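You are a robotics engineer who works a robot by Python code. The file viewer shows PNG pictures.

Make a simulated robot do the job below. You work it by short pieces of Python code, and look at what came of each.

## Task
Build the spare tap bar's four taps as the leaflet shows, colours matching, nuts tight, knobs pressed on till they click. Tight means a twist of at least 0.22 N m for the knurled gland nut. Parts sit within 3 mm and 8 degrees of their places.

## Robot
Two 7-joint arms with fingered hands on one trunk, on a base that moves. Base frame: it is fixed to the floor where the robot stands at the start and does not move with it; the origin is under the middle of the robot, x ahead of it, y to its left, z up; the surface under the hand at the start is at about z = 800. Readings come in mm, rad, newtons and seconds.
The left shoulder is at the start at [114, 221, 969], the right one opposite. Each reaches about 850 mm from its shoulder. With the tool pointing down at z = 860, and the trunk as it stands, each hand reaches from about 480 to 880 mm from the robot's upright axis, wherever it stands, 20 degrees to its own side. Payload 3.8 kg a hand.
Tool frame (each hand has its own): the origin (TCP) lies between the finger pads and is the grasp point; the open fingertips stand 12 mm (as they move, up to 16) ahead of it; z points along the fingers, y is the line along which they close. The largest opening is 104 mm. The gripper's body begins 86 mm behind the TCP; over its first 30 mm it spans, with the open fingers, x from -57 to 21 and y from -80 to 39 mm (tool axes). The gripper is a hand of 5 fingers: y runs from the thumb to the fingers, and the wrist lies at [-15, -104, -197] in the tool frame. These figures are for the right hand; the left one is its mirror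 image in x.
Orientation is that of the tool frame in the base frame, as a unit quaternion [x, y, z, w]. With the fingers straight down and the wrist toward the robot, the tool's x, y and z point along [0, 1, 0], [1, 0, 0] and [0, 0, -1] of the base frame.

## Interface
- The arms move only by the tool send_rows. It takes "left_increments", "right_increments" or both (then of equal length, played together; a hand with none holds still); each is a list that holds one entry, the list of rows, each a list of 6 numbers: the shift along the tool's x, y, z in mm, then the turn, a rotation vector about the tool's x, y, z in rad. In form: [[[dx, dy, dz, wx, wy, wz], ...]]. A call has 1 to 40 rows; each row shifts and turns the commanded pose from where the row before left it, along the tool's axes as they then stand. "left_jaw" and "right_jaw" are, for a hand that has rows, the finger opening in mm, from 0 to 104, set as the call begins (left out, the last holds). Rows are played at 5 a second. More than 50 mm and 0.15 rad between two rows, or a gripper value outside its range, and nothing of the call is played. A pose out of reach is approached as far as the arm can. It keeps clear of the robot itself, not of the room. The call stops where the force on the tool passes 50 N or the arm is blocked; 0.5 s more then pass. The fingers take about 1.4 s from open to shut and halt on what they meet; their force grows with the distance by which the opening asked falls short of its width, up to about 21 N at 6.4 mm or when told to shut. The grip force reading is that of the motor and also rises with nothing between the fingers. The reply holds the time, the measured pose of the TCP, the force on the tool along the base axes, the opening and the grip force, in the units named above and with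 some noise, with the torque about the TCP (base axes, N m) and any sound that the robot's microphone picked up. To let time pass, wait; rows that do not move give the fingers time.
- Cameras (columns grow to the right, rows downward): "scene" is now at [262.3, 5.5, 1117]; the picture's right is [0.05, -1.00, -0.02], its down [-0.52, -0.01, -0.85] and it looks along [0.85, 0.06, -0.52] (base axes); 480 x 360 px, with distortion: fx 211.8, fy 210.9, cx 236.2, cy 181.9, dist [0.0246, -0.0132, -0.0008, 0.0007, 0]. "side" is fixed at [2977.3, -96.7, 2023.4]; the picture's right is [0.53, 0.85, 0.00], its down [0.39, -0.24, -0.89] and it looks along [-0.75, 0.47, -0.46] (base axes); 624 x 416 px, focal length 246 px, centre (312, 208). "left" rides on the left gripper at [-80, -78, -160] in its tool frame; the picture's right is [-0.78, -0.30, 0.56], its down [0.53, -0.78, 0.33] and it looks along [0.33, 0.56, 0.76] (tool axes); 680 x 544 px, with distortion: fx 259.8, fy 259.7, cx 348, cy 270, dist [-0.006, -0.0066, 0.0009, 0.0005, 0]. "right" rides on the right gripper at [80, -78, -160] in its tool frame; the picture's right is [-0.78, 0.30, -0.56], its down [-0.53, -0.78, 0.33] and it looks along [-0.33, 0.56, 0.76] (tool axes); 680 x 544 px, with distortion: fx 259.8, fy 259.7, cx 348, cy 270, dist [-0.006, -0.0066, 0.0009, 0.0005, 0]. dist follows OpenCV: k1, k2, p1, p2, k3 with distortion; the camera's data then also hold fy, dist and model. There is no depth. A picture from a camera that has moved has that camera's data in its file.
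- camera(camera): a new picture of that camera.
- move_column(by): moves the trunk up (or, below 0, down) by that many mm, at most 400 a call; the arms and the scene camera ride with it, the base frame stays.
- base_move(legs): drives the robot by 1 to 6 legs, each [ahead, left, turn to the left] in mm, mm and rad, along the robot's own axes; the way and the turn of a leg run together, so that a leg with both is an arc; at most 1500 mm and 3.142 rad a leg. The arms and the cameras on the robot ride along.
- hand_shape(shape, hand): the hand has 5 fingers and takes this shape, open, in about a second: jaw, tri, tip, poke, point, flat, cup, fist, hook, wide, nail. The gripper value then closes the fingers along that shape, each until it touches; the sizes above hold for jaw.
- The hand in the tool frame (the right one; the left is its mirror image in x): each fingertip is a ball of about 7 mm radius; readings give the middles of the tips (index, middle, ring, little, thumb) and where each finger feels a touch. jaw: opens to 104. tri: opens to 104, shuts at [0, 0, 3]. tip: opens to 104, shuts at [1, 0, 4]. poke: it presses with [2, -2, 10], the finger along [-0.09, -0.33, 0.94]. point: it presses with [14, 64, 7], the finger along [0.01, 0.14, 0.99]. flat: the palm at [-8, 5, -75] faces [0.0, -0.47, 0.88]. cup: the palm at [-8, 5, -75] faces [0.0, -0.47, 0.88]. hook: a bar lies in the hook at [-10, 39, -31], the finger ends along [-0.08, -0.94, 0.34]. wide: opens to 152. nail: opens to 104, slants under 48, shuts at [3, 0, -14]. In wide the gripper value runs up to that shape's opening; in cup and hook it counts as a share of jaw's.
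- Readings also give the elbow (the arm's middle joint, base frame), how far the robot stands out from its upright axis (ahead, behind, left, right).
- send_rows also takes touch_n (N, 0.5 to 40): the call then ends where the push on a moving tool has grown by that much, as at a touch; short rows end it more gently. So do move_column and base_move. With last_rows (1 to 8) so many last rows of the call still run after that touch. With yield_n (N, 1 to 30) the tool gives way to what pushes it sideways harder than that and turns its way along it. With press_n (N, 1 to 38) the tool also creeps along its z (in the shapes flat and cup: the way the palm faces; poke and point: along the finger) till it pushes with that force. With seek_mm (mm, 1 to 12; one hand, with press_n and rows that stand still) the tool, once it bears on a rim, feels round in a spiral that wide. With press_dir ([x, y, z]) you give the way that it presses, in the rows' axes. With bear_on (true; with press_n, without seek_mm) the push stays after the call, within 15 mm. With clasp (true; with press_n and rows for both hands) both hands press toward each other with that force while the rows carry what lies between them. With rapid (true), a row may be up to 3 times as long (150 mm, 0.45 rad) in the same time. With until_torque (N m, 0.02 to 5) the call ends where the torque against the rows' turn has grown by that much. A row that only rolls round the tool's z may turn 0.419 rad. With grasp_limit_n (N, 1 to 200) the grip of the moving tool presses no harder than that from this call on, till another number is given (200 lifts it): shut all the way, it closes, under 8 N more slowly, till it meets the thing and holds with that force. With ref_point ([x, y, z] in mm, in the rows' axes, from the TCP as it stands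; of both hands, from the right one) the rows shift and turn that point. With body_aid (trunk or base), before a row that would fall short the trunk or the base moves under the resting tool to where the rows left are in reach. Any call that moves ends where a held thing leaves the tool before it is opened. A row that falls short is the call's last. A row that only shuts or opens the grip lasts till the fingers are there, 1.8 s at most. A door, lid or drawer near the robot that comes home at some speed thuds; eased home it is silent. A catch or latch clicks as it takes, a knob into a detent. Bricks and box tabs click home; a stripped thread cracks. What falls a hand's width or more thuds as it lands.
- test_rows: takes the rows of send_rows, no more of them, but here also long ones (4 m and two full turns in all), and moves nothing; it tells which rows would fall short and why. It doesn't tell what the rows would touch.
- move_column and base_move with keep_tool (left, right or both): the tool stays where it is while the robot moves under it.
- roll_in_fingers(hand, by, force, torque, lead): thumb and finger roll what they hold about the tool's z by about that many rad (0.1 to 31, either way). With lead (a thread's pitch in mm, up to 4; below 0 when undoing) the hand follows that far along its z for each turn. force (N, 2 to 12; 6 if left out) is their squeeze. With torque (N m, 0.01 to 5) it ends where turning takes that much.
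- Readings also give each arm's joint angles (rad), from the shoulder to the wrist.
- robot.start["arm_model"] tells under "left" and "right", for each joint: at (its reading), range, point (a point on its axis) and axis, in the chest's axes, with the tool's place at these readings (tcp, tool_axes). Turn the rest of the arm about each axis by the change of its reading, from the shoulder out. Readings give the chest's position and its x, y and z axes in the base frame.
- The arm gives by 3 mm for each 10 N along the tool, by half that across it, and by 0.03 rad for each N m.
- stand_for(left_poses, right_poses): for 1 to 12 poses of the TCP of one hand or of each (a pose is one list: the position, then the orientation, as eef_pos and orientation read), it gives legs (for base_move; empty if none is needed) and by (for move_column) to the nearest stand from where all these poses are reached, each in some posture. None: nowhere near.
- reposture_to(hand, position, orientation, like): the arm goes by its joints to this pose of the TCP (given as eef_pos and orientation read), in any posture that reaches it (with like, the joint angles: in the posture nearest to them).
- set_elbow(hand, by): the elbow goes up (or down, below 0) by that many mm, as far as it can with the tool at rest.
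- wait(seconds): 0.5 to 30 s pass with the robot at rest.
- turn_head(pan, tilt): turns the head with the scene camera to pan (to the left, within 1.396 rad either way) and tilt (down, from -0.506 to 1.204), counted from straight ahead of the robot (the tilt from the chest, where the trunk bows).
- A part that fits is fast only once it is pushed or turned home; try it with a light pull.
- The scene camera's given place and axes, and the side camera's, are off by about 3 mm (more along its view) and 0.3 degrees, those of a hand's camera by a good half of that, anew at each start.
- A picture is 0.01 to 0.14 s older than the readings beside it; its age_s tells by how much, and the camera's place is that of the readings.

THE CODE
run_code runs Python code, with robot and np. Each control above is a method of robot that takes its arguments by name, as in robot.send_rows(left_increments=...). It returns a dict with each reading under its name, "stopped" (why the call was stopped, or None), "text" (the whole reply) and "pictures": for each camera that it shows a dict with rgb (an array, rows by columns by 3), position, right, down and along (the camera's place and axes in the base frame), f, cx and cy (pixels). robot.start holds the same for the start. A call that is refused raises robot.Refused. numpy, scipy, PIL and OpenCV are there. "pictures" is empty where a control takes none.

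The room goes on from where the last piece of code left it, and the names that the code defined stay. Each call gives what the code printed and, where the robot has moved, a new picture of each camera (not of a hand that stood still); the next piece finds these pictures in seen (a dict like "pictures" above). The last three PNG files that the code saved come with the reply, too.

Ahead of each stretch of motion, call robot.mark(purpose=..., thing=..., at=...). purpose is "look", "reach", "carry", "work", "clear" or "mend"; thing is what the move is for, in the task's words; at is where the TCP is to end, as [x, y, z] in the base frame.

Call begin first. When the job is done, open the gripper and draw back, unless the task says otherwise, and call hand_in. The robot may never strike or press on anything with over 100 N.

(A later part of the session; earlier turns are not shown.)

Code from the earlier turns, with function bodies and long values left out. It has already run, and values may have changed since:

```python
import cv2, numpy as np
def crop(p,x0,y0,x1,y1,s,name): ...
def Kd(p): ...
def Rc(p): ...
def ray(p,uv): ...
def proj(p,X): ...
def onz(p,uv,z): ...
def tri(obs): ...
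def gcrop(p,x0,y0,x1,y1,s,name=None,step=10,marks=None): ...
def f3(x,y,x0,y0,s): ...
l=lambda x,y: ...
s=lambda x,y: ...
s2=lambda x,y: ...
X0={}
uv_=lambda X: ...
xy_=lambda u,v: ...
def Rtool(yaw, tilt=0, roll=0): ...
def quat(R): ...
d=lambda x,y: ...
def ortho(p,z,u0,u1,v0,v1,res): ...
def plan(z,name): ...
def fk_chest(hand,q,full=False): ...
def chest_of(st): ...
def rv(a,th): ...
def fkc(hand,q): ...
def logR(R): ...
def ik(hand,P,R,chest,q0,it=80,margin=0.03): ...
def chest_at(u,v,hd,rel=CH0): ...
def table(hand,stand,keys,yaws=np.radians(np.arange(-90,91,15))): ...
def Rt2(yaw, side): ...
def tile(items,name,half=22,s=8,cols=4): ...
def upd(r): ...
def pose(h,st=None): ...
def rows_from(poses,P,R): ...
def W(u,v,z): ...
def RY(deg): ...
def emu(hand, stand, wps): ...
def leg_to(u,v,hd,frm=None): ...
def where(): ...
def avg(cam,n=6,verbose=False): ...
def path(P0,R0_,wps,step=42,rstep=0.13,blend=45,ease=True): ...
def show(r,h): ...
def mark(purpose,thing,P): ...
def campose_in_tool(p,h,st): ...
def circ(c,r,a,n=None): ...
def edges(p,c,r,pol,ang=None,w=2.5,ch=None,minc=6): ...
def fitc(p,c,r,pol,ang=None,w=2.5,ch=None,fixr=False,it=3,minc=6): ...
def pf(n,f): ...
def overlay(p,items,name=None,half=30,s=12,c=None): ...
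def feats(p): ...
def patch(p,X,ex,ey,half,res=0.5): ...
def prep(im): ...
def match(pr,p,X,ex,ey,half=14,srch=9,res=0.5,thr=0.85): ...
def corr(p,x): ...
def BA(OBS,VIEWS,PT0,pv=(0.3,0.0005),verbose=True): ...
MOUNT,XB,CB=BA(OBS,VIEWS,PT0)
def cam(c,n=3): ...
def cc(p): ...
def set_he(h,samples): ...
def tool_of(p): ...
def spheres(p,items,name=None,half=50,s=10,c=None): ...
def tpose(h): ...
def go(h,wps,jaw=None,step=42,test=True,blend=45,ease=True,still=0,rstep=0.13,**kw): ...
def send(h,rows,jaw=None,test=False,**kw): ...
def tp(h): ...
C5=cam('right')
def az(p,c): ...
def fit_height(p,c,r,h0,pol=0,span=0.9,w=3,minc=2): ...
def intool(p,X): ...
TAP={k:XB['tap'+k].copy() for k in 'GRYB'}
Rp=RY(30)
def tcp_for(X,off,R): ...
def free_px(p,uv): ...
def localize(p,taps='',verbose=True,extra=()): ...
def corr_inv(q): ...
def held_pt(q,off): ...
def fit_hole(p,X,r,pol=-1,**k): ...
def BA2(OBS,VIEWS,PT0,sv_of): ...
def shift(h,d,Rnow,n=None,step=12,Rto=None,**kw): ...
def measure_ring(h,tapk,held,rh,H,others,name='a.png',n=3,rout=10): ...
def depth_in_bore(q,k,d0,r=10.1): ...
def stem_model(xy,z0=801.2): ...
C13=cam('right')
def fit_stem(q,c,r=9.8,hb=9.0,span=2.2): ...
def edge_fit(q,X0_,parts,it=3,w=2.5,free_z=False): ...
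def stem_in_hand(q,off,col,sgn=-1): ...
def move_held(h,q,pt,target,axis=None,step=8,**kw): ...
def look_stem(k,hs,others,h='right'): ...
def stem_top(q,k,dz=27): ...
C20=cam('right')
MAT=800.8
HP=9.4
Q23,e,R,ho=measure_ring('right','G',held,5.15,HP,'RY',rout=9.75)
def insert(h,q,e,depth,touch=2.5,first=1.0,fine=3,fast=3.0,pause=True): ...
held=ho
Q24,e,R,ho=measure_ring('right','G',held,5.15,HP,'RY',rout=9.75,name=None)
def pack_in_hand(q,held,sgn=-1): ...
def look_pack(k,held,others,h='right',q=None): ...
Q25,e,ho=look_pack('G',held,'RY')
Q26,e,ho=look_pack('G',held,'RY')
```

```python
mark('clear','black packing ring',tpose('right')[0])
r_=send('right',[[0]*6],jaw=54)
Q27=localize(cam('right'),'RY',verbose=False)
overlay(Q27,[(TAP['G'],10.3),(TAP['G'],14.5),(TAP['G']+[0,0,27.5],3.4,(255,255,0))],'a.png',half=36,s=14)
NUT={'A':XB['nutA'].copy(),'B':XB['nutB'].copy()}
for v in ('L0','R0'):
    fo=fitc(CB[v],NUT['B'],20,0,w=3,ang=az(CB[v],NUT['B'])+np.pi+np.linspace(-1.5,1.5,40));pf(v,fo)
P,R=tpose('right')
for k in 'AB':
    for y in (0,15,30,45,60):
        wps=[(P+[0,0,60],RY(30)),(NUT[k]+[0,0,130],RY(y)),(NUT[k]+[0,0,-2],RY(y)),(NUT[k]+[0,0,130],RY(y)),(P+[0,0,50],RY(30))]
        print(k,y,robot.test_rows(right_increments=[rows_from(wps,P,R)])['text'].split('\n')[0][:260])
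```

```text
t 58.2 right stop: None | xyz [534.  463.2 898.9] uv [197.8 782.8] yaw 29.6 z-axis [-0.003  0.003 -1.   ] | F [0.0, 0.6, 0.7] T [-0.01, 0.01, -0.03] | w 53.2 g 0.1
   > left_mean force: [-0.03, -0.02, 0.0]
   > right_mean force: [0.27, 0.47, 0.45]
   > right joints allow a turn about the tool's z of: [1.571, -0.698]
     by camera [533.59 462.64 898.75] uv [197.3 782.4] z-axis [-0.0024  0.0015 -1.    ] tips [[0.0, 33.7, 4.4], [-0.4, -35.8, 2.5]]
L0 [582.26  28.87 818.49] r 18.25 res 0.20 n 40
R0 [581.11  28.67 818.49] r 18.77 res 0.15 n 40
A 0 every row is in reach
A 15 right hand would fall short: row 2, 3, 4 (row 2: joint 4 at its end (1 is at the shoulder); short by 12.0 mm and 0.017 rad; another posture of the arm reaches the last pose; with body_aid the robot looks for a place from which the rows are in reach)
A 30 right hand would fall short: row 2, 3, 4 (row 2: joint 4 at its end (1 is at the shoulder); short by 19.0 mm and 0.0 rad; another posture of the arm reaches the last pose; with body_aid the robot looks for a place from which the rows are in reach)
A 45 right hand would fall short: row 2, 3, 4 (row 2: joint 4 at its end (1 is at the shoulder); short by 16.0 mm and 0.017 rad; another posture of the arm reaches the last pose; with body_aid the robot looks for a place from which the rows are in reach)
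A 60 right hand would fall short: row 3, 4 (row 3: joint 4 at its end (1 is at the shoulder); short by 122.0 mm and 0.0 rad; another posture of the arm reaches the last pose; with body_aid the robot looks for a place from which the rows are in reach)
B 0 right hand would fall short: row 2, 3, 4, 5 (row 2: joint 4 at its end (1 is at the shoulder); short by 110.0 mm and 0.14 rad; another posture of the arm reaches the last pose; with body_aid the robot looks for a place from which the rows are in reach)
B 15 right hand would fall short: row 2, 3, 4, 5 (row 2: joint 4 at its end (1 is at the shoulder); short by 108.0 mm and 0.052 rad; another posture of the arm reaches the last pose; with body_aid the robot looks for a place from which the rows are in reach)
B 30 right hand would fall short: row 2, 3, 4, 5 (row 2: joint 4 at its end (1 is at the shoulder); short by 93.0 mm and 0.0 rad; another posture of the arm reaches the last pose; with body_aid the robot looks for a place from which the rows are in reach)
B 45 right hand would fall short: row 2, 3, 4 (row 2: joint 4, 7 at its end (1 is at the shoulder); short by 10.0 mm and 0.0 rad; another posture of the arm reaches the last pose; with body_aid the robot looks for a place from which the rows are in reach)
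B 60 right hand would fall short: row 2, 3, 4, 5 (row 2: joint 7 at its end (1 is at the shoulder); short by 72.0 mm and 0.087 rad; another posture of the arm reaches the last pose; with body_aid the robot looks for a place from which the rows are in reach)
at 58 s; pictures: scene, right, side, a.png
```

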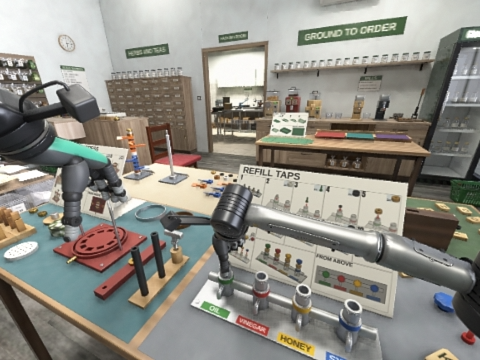

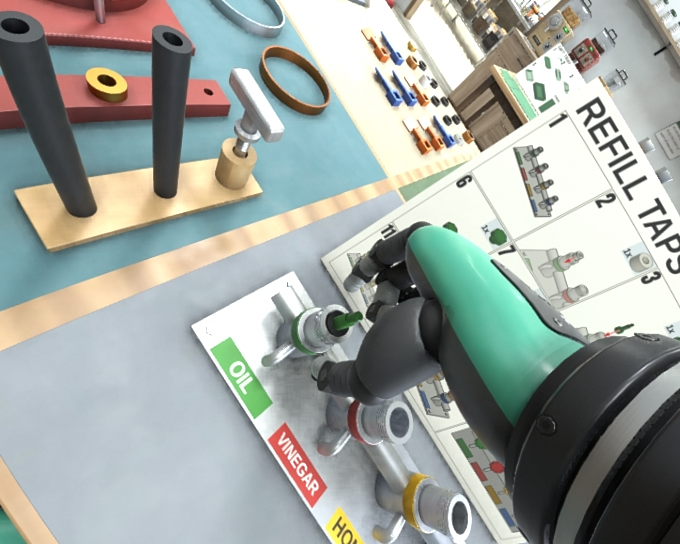

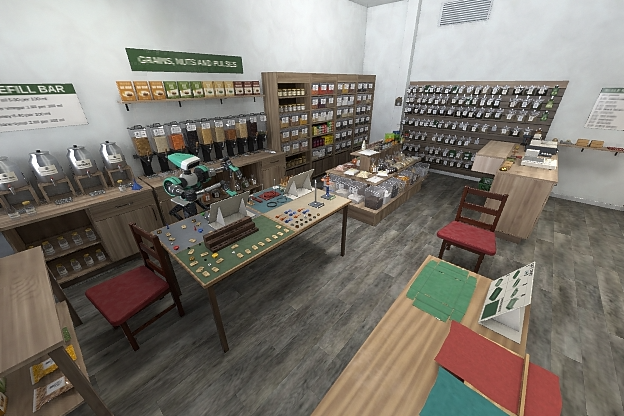

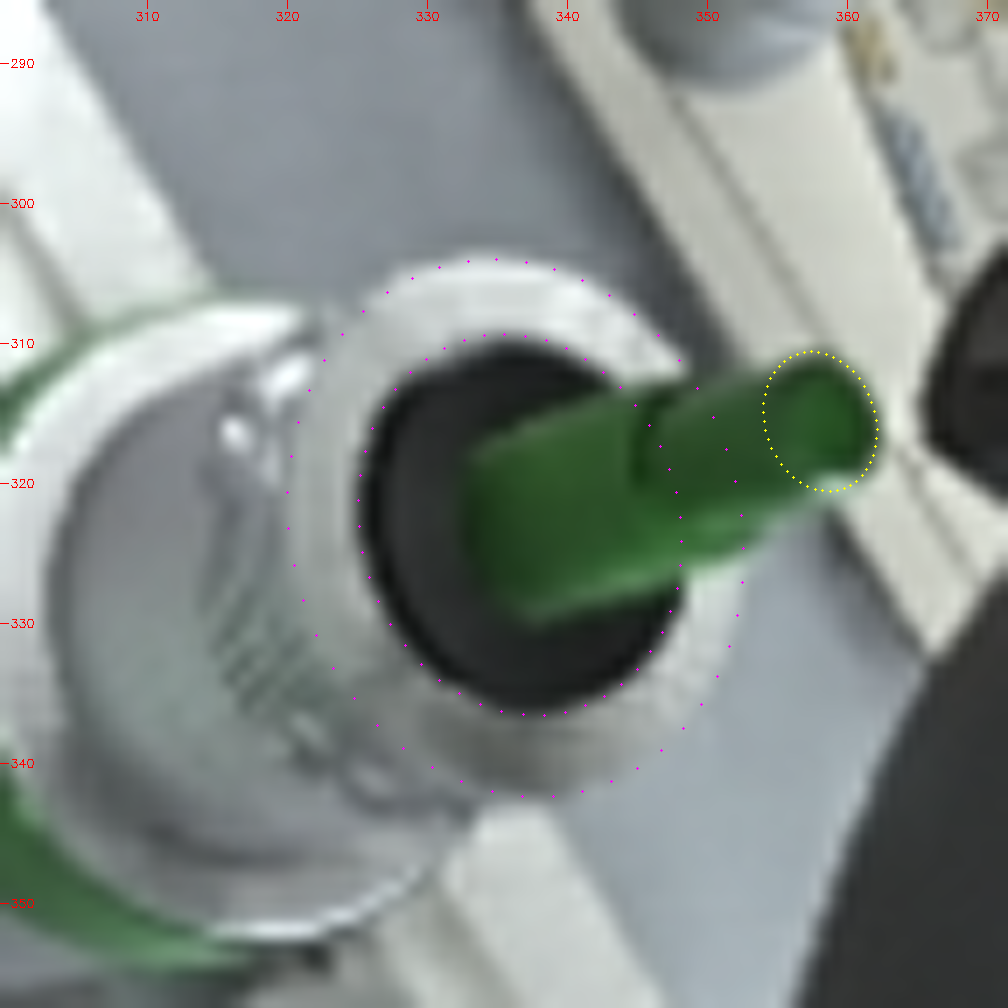

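```python
KN={'G':W(70,470,824)}
X,e_=tri([(CB['L0'],f3(752,846,270,20,3)),(CB['R1'],(181,488.5)),(CB['S0'],f3(882,978,0,60,5))]);print(X,uv_(X),e_);KN['G']=X
for n,X in (('nutA',NUT['A']),('knobG',KN['G'])):
    for y in (-45,-30,-15,0,60,75):
        wps=[(P+[0,0,60],RY(30)),(X+[0,0,130],RY(y)),(X+[0,0,-2],RY(y)),(X+[0,0,130],RY(y)),(P+[0,0,50],RY(30))]
        print(n,y,robot.test_rows(right_increments=[rows_from(wps,P,R)])['text'].split('\n')[0][:200])
tile([(CB['S0'],proj(CB['S0'],KN['G'])),(CB['S0'],proj(CB['S0'],X0['knobB'])),(CB['S0'],proj(CB['S0'],X0['knobR'])),(CB['S1'],proj(CB['S1'],X0['knobB'])),(C5,proj(C5,X0['knobB'])),(C13,proj(C13,X0['knobB']))],'a.png',half=40,s=6,cols=3)
crop(C20,300,20,450,150,8,'b.png')
```

```text
[497.67940762 128.77483414 823.64054925] [ 68.2843941  472.38006816] [array([-0.3,  0.3]), array([0.1, 0.2]), array([ 0.2, -0.1])]
nutA -45 every row is in reach
nutA -30 every row is in reach
nutA -15 every row is in reach
nutA 0 every row is in reach
nutA 60 right hand would fall short: row 3, 4 (row 3: joint 4 at its end (1 is at the shoulder); short by 122.0 mm and 0.0 rad; another posture of the arm reaches the last pose; with body_aid the robot looks 
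nutA 75 every row is in reach
knobG -45 every row is in reach
knobG -30 right hand would fall short: row 2, 3, 4 (row 2: joint 4 at its end (1 is at the shoulder); short by 13.0 mm and 0.035 rad; another posture of the arm reaches the last pose; with body_aid the robot lo
knobG -15 right hand would fall short: row 2, 3, 4 (row 2: joint 4 at its end (1 is at the shoulder); short by 44.0 mm and 0.105 rad; another posture of the arm reaches the last pose; with body_aid the robot lo
knobG 0 right hand would fall short: row 2, 3, 4, 5 (row 2: joint 4 at its end (1 is at the shoulder); short by 62.0 mm and 0.087 rad; another posture of the arm reaches the last pose; with body_aid the robot
knobG 60 right hand would fall short: row 2, 3, 4 (row 2: joint 4 at its end (1 is at the shoulder); short by 49.0 mm and 0.07 rad; another posture of the arm reaches the last pose; with body_aid the robot loo
knobG 75 right hand would fall short: row 2, 3, 4 (row 2: joint 4, 7 at its end (1 is at the shoulder); short by 27.0 mm and 0.07 rad; another posture of the arm reaches the last pose; with body_aid the robot
at 58 s; pictures: scene, side, a.png, b.png
```

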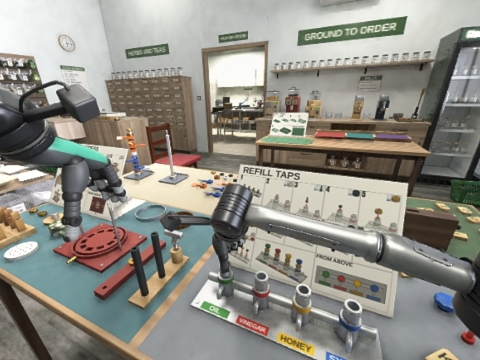

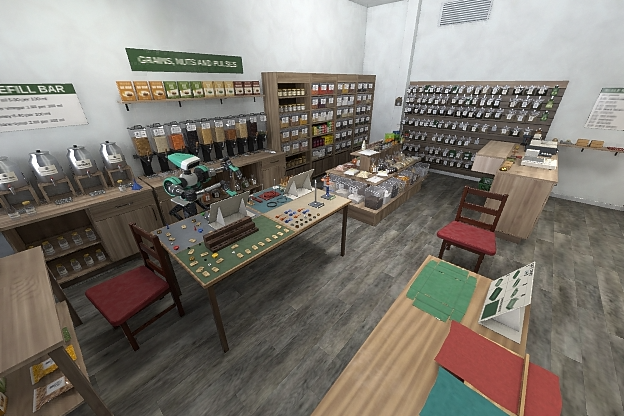

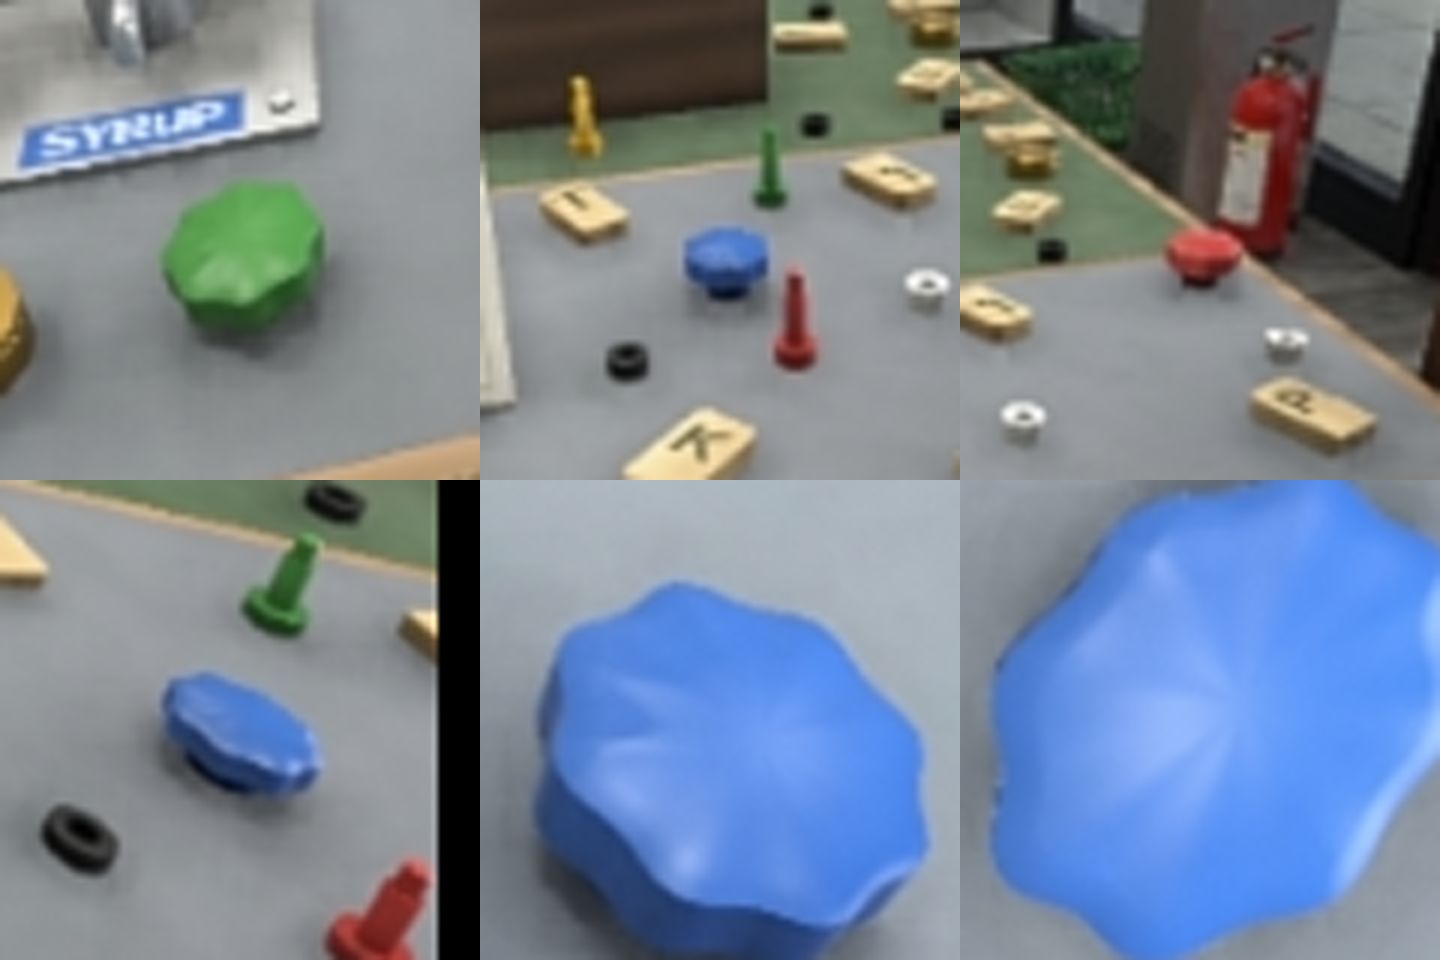

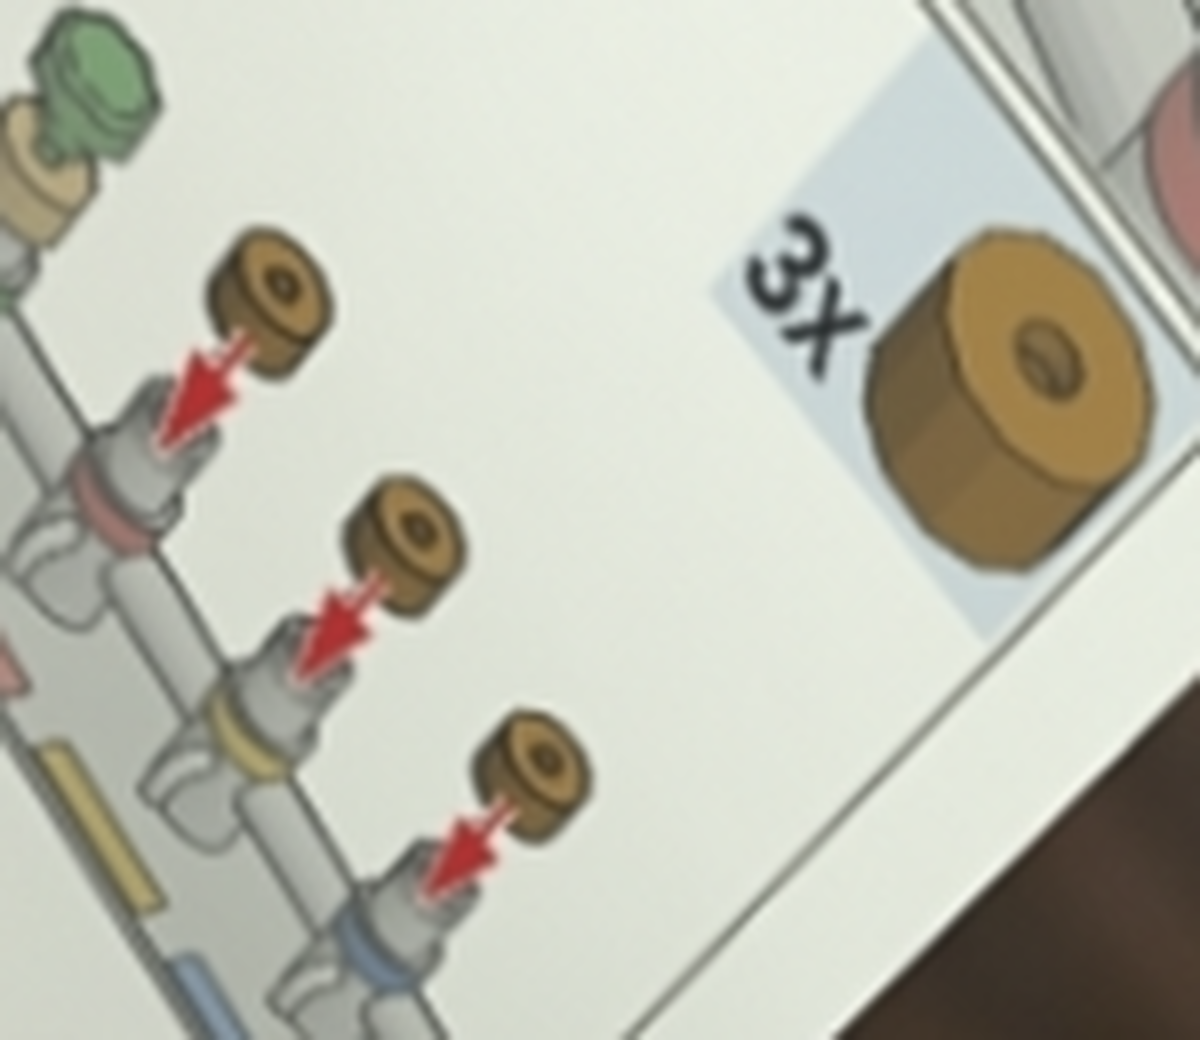

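```python
HN=17.6
Rg=RY(-20);off=np.array([0.0,1.5,0]);X=np.r_[NUT['A'][:2],MAT+14.3]
Pg=tcp_for(X,off,Rg)
mark('reach','gland nut',Pg)
P,R=tpose('right')
r_=go('right',[(P+[0,0,62],RY(30)),(W(110,640,955),RY(0)),(Pg+[0,0,85],Rg),(Pg+[0,0,32],Rg)]);print(r_['right_joint angles'],r_['right_elbow'])
Q28=localize(cam('right'),'RYB');f=fitc(Q28,NUT['A'],5.3,-1,w=3);pf('nut hole',f);print(intool(Q28,f['c']))
fo=fitc(Q28,f['c'],18.6,0);pf('outer',fo);print(fit_height(Q28,f['c'],fo['r'],17.5,0))
overlay(Q28,[(f['c'],5.3),(f['c'],18.6),(f['c']-[0,0,HN],18.6)],'a.png',half=45,s=11,c=(325,322));
```

```text
t 60.9 right stop: None | xyz [472.3 205.1 846.6] uv [ 65.6 552.8] yaw -19.9 z-axis [ 0.001  0.001 -1.   ] | F [-0.4, -0.1, -0.2] T [0.01, -0.04, 0.0] | w 53.7 g 0.0
   > right joints allow a turn about the tool's z of: [4.363, -0.349]
     by camera [471.69 204.25 847.77] uv [ 64.74 552.13] z-axis [ 1.1e-03 -8.0e-04 -1.0e+00] tips [[0.0, 33.7, 4.4], [-0.4, -35.8, 2.5]]
[2.169, 0.546, -2.032, 2.4, -1.913, 1.688, -0.613] [571.3, -27.5, 1173.9]
  mouth R [561.07 375.98 887.8 ] r 10.23 res 0.05 n 72
  mouth Y [586.56 289.6  887.8 ] r 10.14 res 0.06 n 72
  mouth B [612.06 202.96 887.8 ] r 10.13 res 0.08 n 72
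  located with 36 points, med px 0.18 tool shift [-0.42  0.86 -0.85] z-axis [ 4.2e-03  8.0e-04 -1.0e+00]
nut hole [473.54 206.18 818.3 ] r 5.37 res 0.08 n 65
[ 1.17010058  2.0744746  28.62676561]
outer [473.56 206.04 818.3 ] r 19.19 res 0.16 n 71
(np.float64(17.205509274789893), 25)
at 61 s; pictures: scene, right, side, a.png
```

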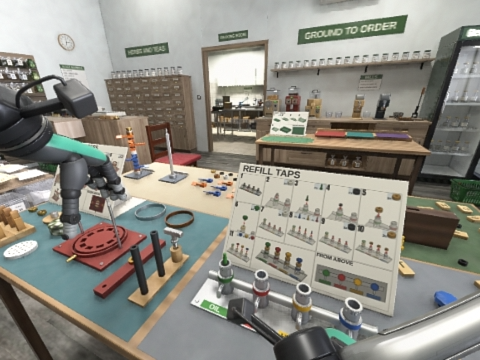

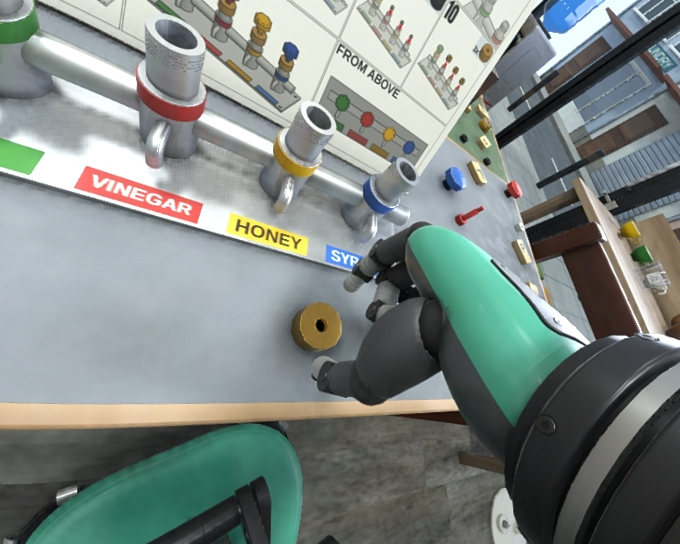

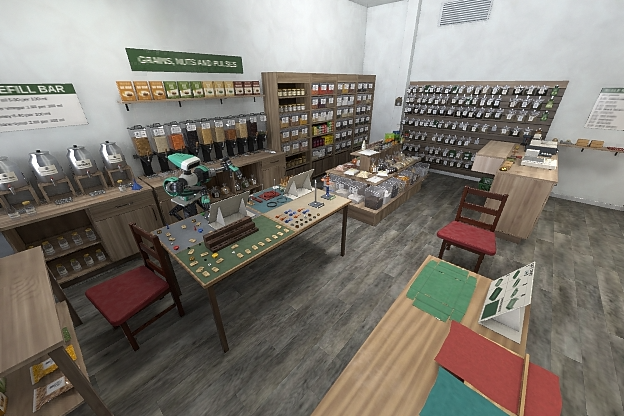

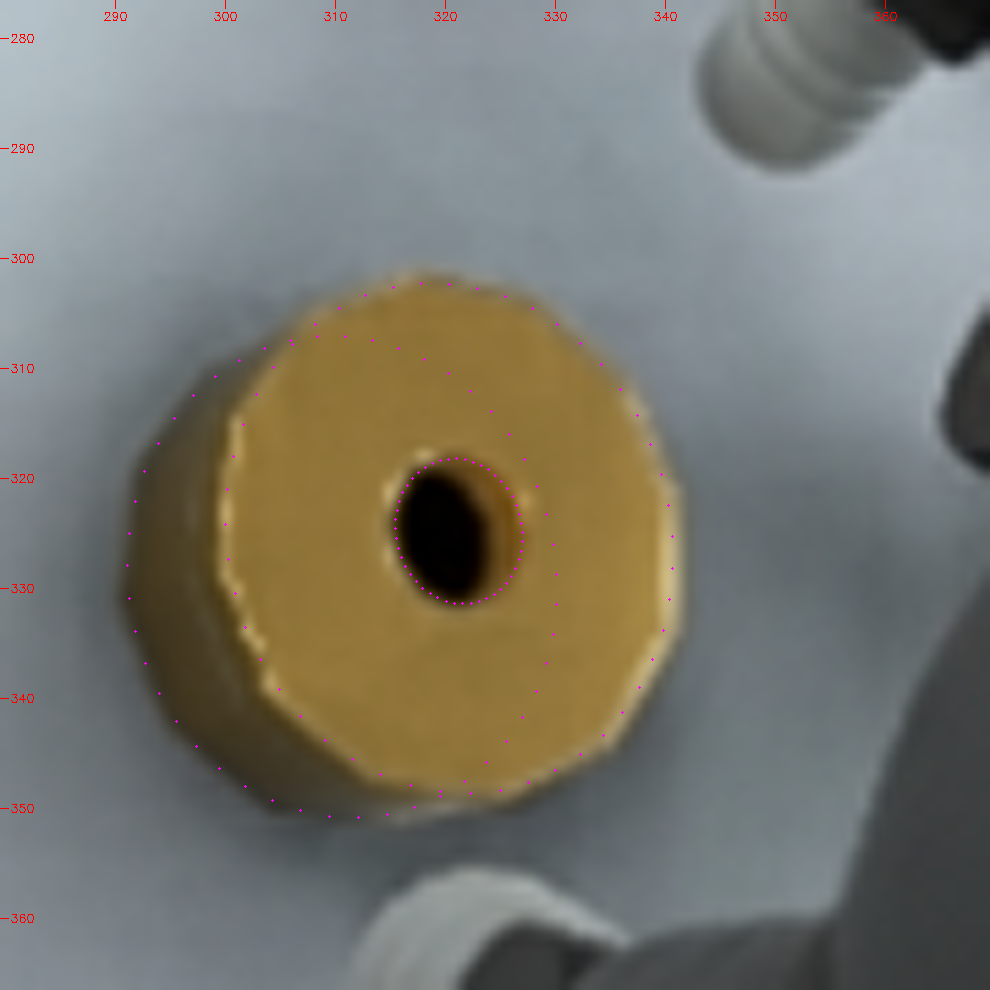

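```python
HN=17.4
P,R=tool_of(Q28);tgt=tcp_for(np.r_[f['c'][:2],MAT+14.0],[0.0,1.3,0],R)
r_=shift('right',tgt-P,R,step=11)
Q29=localize(cam('right'),'RYB',verbose=False);f=fitc(Q29,f['c'],5.3,-1,w=3);o=intool(Q29,f['c']);print(o)
assert abs(o[0])<2.5
r_=send('right',[[0]*6],jaw=0,grasp_limit_n=10)
Q30=localize(cam('right'),'RYB',verbose=False);f=fitc(Q30,f['c'],5.3,-1,w=4);held=intool(Q30,f['c']);print(held)
overlay(Q30,[(f['c'],5.3),(f['c'],19.2),(f['c']-[0,0,HN],19.2)],'a.png',half=45,s=11,c=(335,322));
gcrop(Q28,130,5,220,115,11,'b.png');
```

```text
t 61.8 right stop: None | xyz [473.3 206.3 814.9] uv [ 66.9 553.6] yaw -19.9 z-axis [ 0.001 -0.001 -1.   ] | F [0.2, 0.3, 0.5] T [-0.01, 0.0, 0.0] | w 53.7 g 0.2
   > right joints allow a turn about the tool's z of: [4.363, -0.524]
     by camera [472.24 206.22 814.72] uv [ 65.83 553.86] z-axis [ 0.0022 -0.0016 -1.    ] tips [[0.0, 33.7, 4.4], [-0.4, -35.8, 2.5]]
[-0.56982468  1.4936372  -4.53546718]
t 63.5 right stop: None | xyz [473.2 206.2 815.1] uv [ 66.7 553.6] yaw -19.9 z-axis [ 0.001 -0.001 -1.   ] | F [-0.6, -0.3, -0.4] T [0.0, 0.0, -0.01] | w 36.3 g 9.6
   > left_mean force: [-0.18, 0.12, 0.03]
   > right_mean force: [0.28, 0.11, -0.12]
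   > right_touch: [[0.9, 18.4, 3.7], -, -, -, [-0.7, -18.7, 2.6]]
   > right joints allow a turn about the tool's z of: [4.363, -0.524]
     by camera [472.18 206.11 814.89] uv [ 65.73 553.77] z-axis [ 0.0025 -0.001  -1.    ] tips [[0.4, 24.2, 3.8], [0.9, -25.0, 1.7]]
[-0.53922702  0.37661615 -4.35229191]
at 64 s; pictures: scene, right, side, a.png, b.png
```

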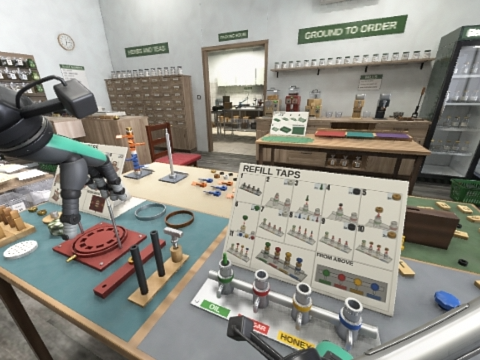

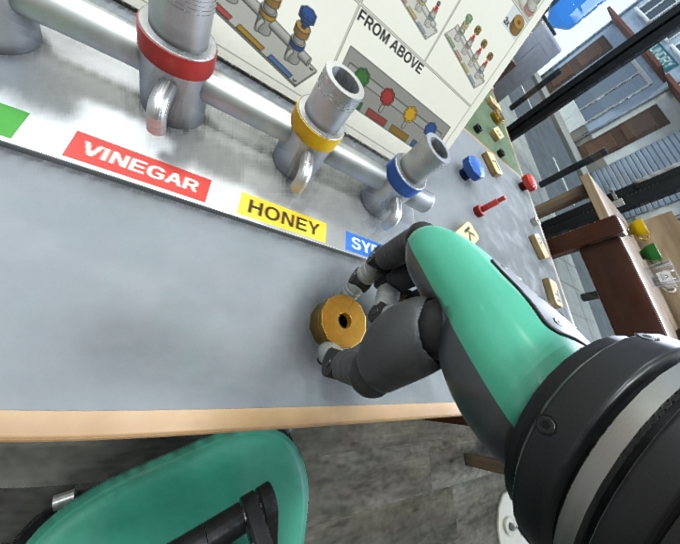

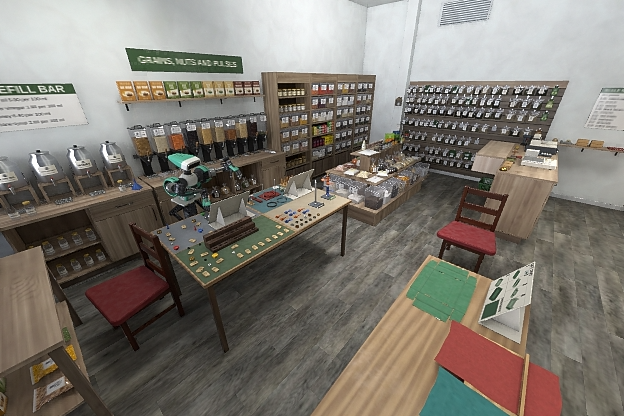

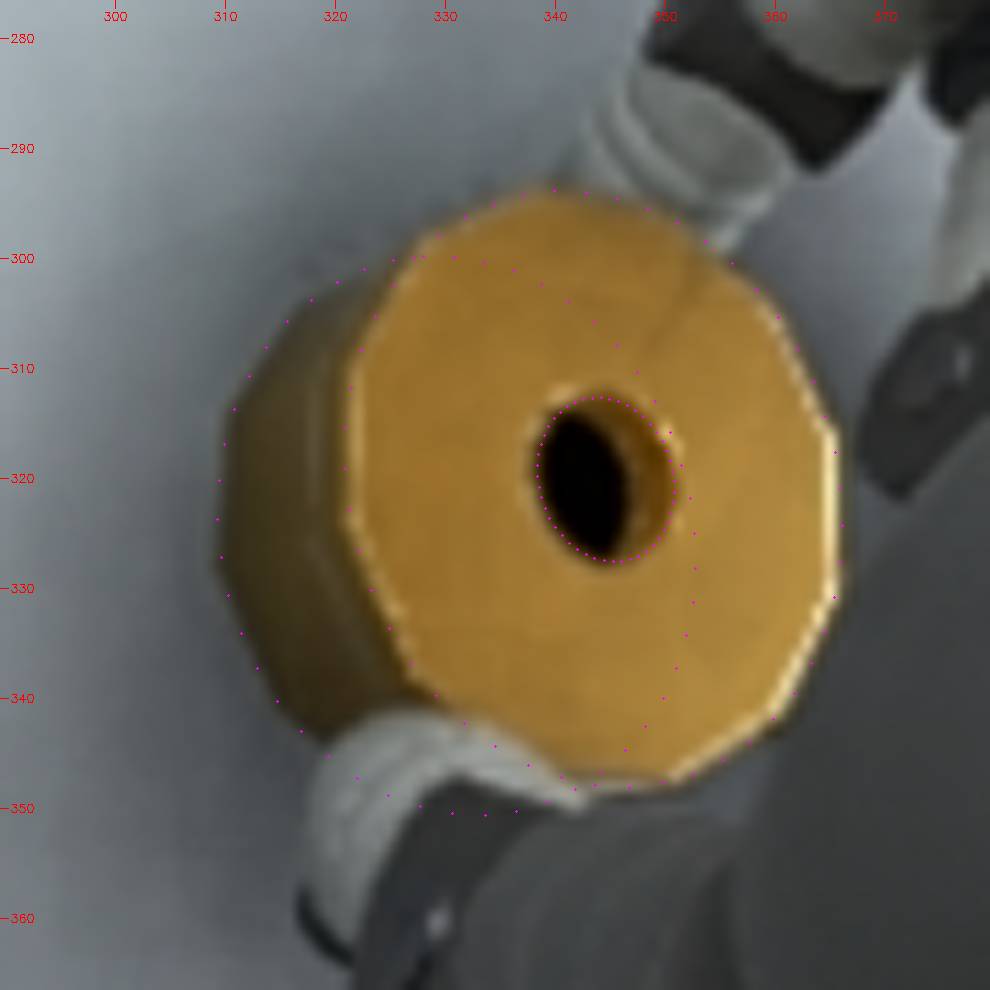

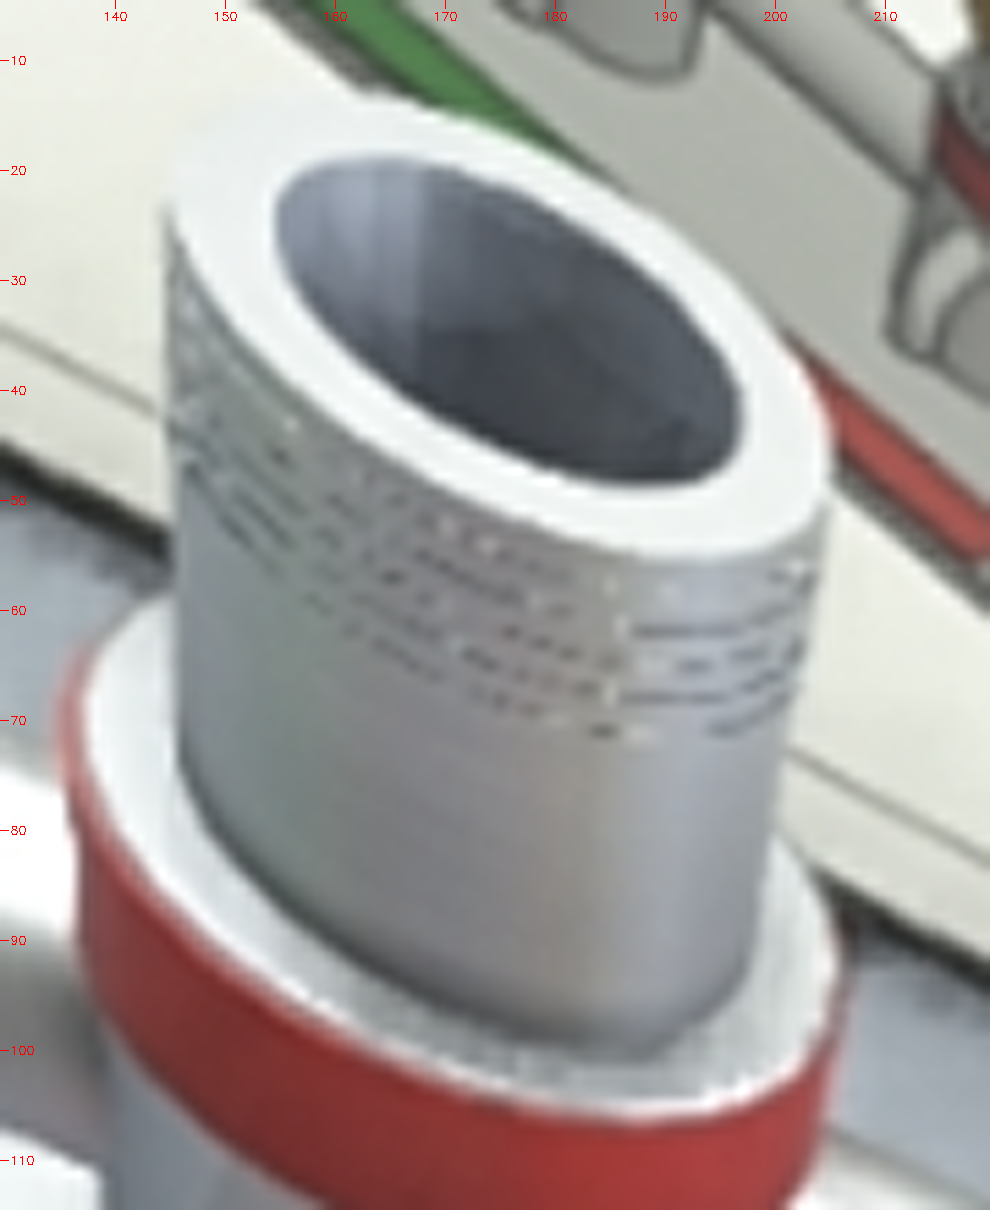

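```python
print([np.round(proj(Q28,TAP['R']+14.5*np.r_[np.cos(az(Q28,TAP['R'])+0.6),np.sin(az(Q28,TAP['R'])+0.6),0]-[0,0,z]),1) for z in (0,2,4,6,8,10,12)])
def nut_in_hand(q,held,sgn=-1):
    t=held_pt(q,held);f=fitc(q,t,19.2,0,ang=az(q,t)+sgn*np.r_[np.linspace(-0.4,1.9,36),np.linspace(2.7,5.0,36)],w=2.5)
    return f['c'],f['res'],f['r']
def look_nut(k,held,others,h='right',q=None):
    q=q or localize(cam(h),others,verbose=False);c,res,r=nut_in_hand(q,held,-1 if h=='right' else 1);e=c-[0,0,HN]-TAP[k];ho=intool(q,c)
    print('  in tool',np.round(ho,2),'res %.2f r %.2f'%(res,r),'| underside - mouth',np.round(e,2),'z-axis',np.round(tool_of(q)[1][:,2],4))
    overlay(q,[(TAP[k],14.5),(c,19.2,(0,255,0)),(c,5.3,(0,255,0)),(c-[0,0,HN],19.2,(0,255,0)),(TAP[k]+[0,0,27.5],3.4,(255,255,0))],'a.png',half=45,s=11,c=proj(q,c)-[10,0])
    return q,e,ho
look_nut('G',held,'',q=Q30)
Pg=tcp_for(TAP['G']+[0,0,HN+31],held,Rp)
mark('carry','gland nut',Pg-[0,0,33])
P,R=tpose('right')
r_=go('right',[(P+[0,0,110],RY(-20)),(W(105,650,965),RY(5)),(Pg+[0,0,25],Rp),(Pg,Rp)])
Q31,e,ho=look_nut('G',held,'RY')
```

```text
[array([192.4,  55. ]), array([192. ,  58.4]), array([191.6,  61.6]), array([191.2,  64.8]), array([190.8,  68. ]), array([190.4,  71.1]), array([190. ,  74.1])]
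  in tool [-0.47  0.32 -4.35] res 0.16 r 19.12 | underside - mouth [ -63.47 -256.21  -86.9 ] z-axis [ 4.3e-03  5.0e-04 -1.0e+00]
t 66.4 right stop: None | xyz [536.1 462.8 932.8] uv [199.7 781.8] yaw 29.6 z-axis [-0.006  0.002 -1.   ] | F [0.8, -0.1, -1.9] T [-0.01, -0.01, 0.04] | w 36.2 g 9.8
   > right_touch: [[1.3, 18.8, 4.3], -, -, -, [-0.8, -19.6, 2.6]]
   > right joints allow a turn about the tool's z of: [1.396, -0.698]
     by camera [536.49 462.17 932.55] uv [199.94 781.13] z-axis [-8.7e-03  6.0e-04 -1.0e+00] tips [[0.4, 23.9, 4.6], [0.9, -25.0, 1.7]]
  in tool [-0.1   0.52 -4.35] res 0.26 r 18.76 | underside - mouth [ 0.79  1.67 31.76] z-axis [-8.6e-03  3.0e-04 -1.0e+00]
at 66 s; pictures: scene, right, side, a.png
```

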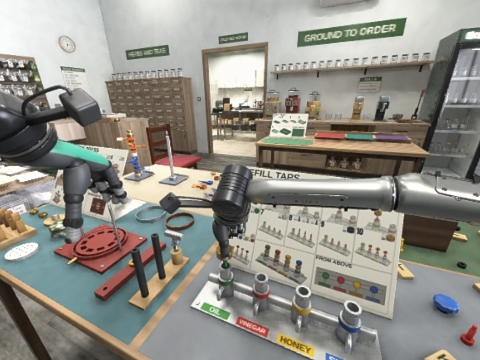

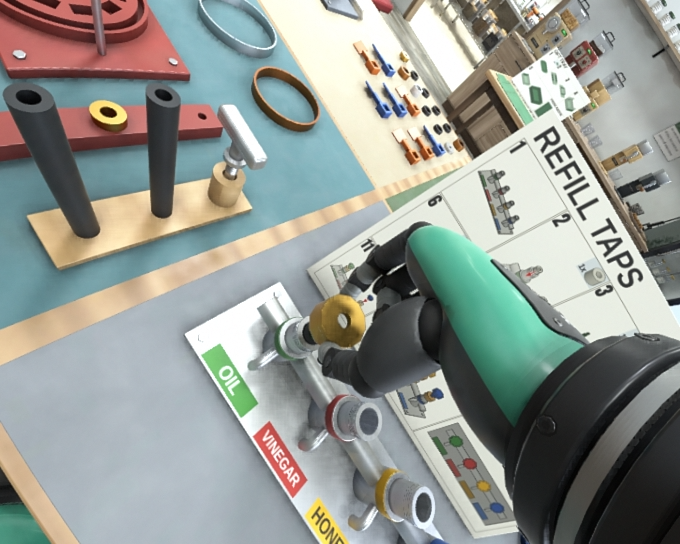

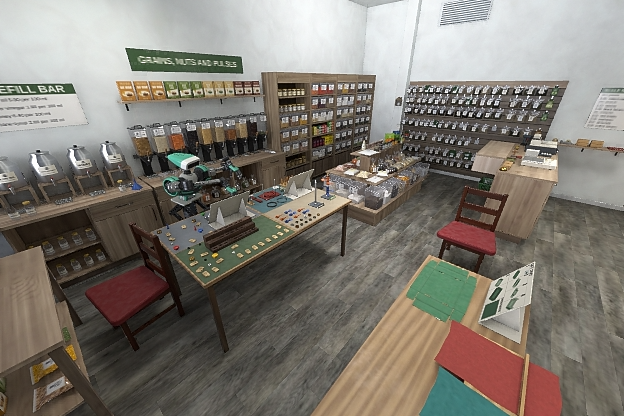

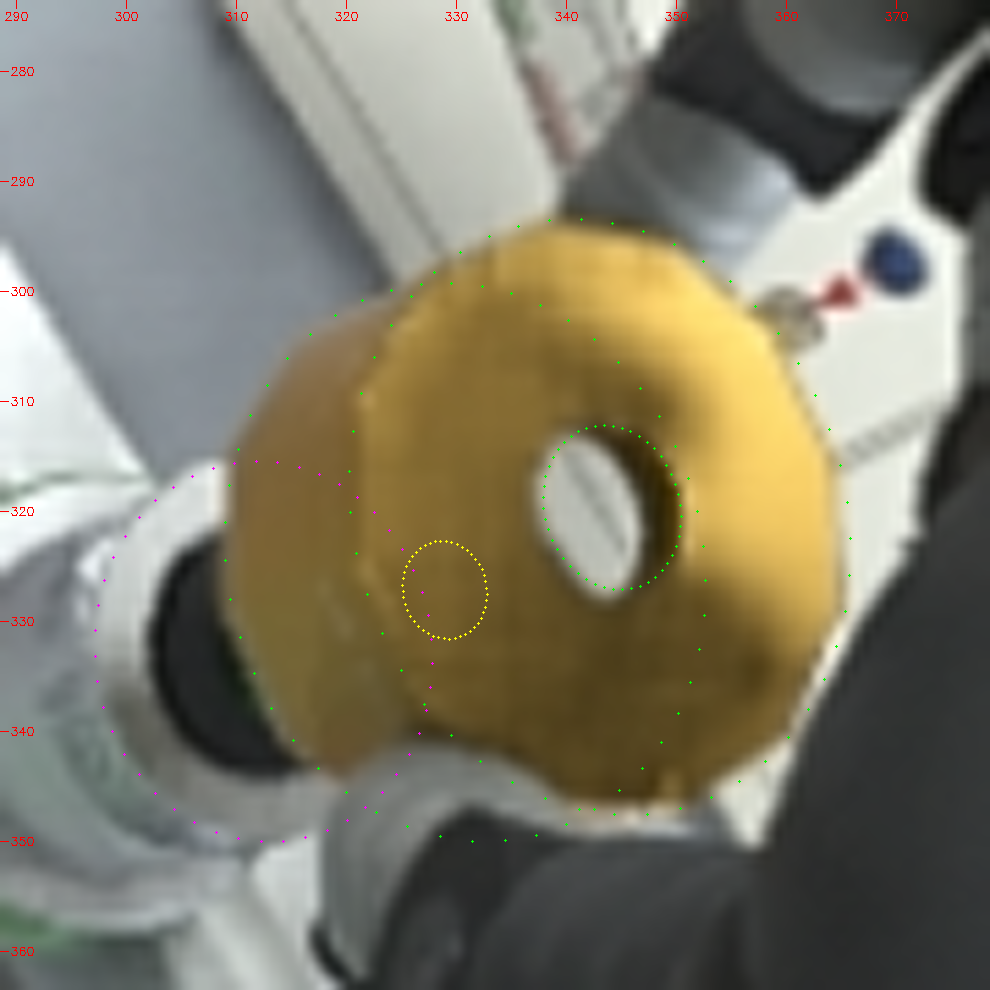

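```python
axN=tool_of(Q30)[1].T@np.array([0,0,1.])   # the nut's axis in the tool
P,R=tool_of(Q31)
r_=move_held('right',Q31,TAP['G']+e,TAP['G']+[0,0,6.5],R@axN,step=6,touch_n=2.5)
Q32,e,ho=look_nut('G',ho,'RY')
```

```text
t 67.8 right stop: None | xyz [535.5 460.4 905.7] uv [198.5 779.7] yaw 30.1 z-axis [-0.001  0.009 -1.   ] | F [-0.1, -0.2, -1.1] T [0.02, 0.01, 0.0] | w 36.2 g 10.0
   > right_touch: [[0.1, 18.7, 4.4], -, -, -, [-1.2, -19.1, 1.3]]
   > right joints allow a turn about the tool's z of: [1.571, -0.698]
     by camera [534.06 460.8  907.1 ] uv [197.22 780.5 ] z-axis [ 0.0024  0.0081 -1.    ] tips [[0.4, 23.9, 4.6], [0.9, -25.0, 1.7]]
  in tool [-0.32  0.58 -4.35] res 0.30 r 18.74 | underside - mouth [-1.13 -0.84  5.25] z-axis [-0.001   0.0074 -1.    ]
at 68 s; pictures: scene, right, side, a.png
```

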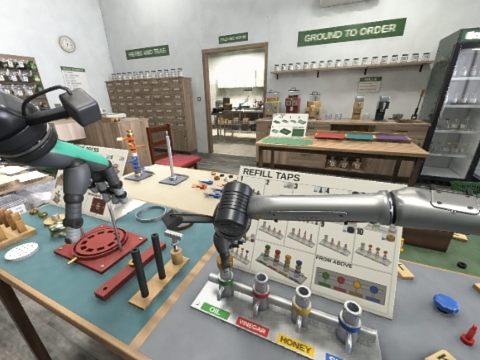

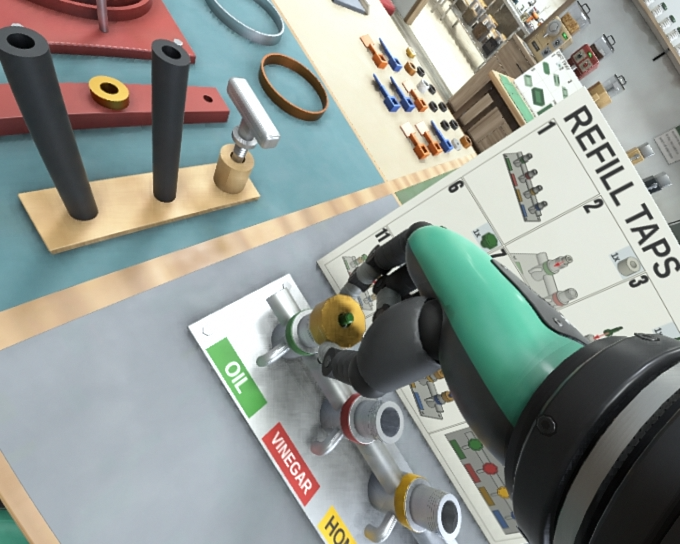

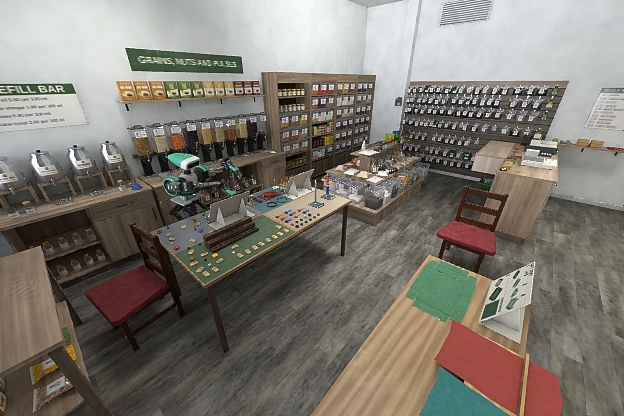

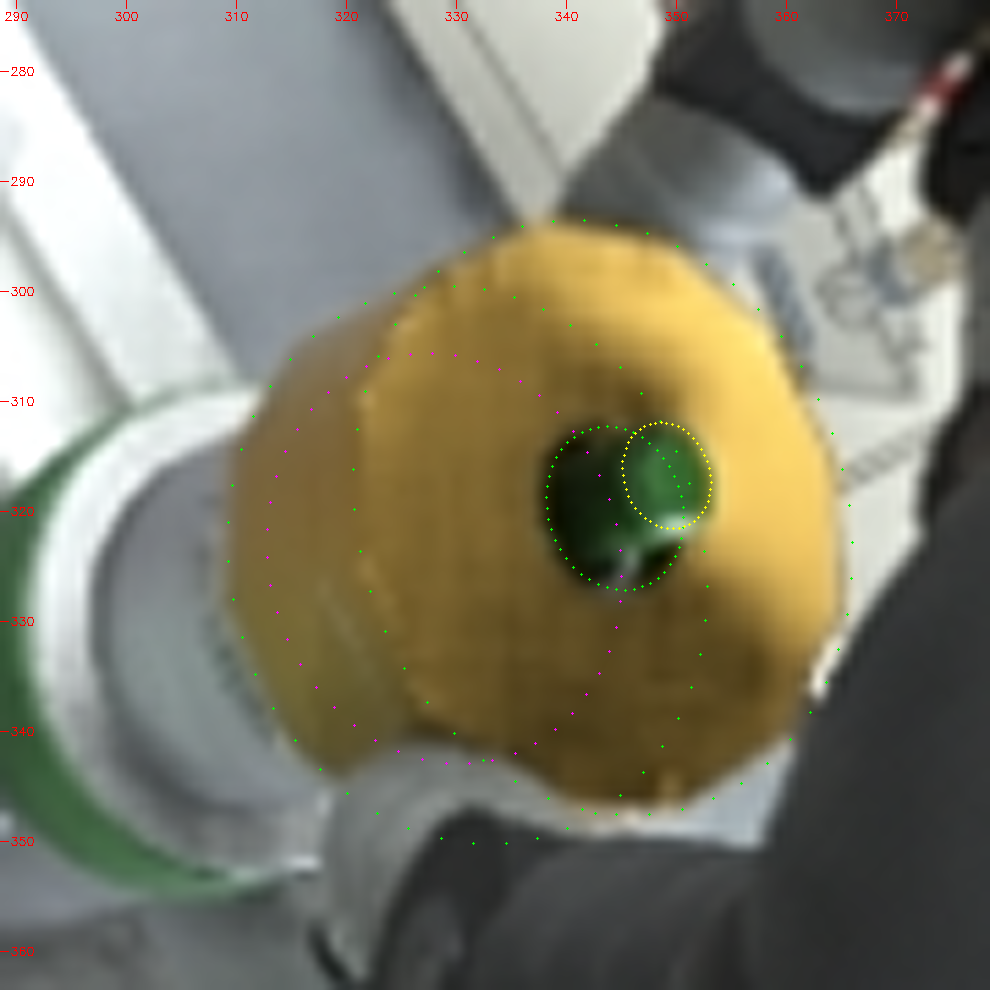

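```python
r_=insert('right',Q32,e-[0,0,4],13,first=1.0,fine=3,fast=1.5,touch=3)
Q33,e,ho=look_nut('G',ho,'RY')
```

```text
t 70.7 right stop: stopped in row 12 (right hand): the force on the tool changed by as much as was asked; the commanded pose now lies on the row's line, as far along as the tool got | xyz [536.6 461.9 897.2] uv [200.  780.8] yaw 30.1 z-axis [ 0.005  0.002 -1.   ] | F [-0.2, 0.0, 0.4] T [-0.01, -0.01, 0.01] | w 36.5 g 10.0
   > right_touch: [[0.8, 19.6, 3.5], -, -, -, [-0.3, -19.0, 2.6]]
   > right joints allow a turn about the tool's z of: [1.571, -0.698]
   > stopped in row 12 (right hand): the force on the tool changed by as much as was asked; the commanded pose now lies on the row's line, as far along as the tool got
     by camera [535.85 460.98 897.7 ] uv [199.   780.16] z-axis [ 0.0061 -0.     -1.    ] tips [[0.9, 22.6, 2.7], [1.1, -25.2, 2.3]]
  in tool [ 0.13 -0.5  -4.36] res 0.33 r 19.25 | underside - mouth [-0.49 -0.54 -3.78] z-axis [ 0.0043  0.     -1.    ]
at 71 s; pictures: scene, right, side, a.png
```

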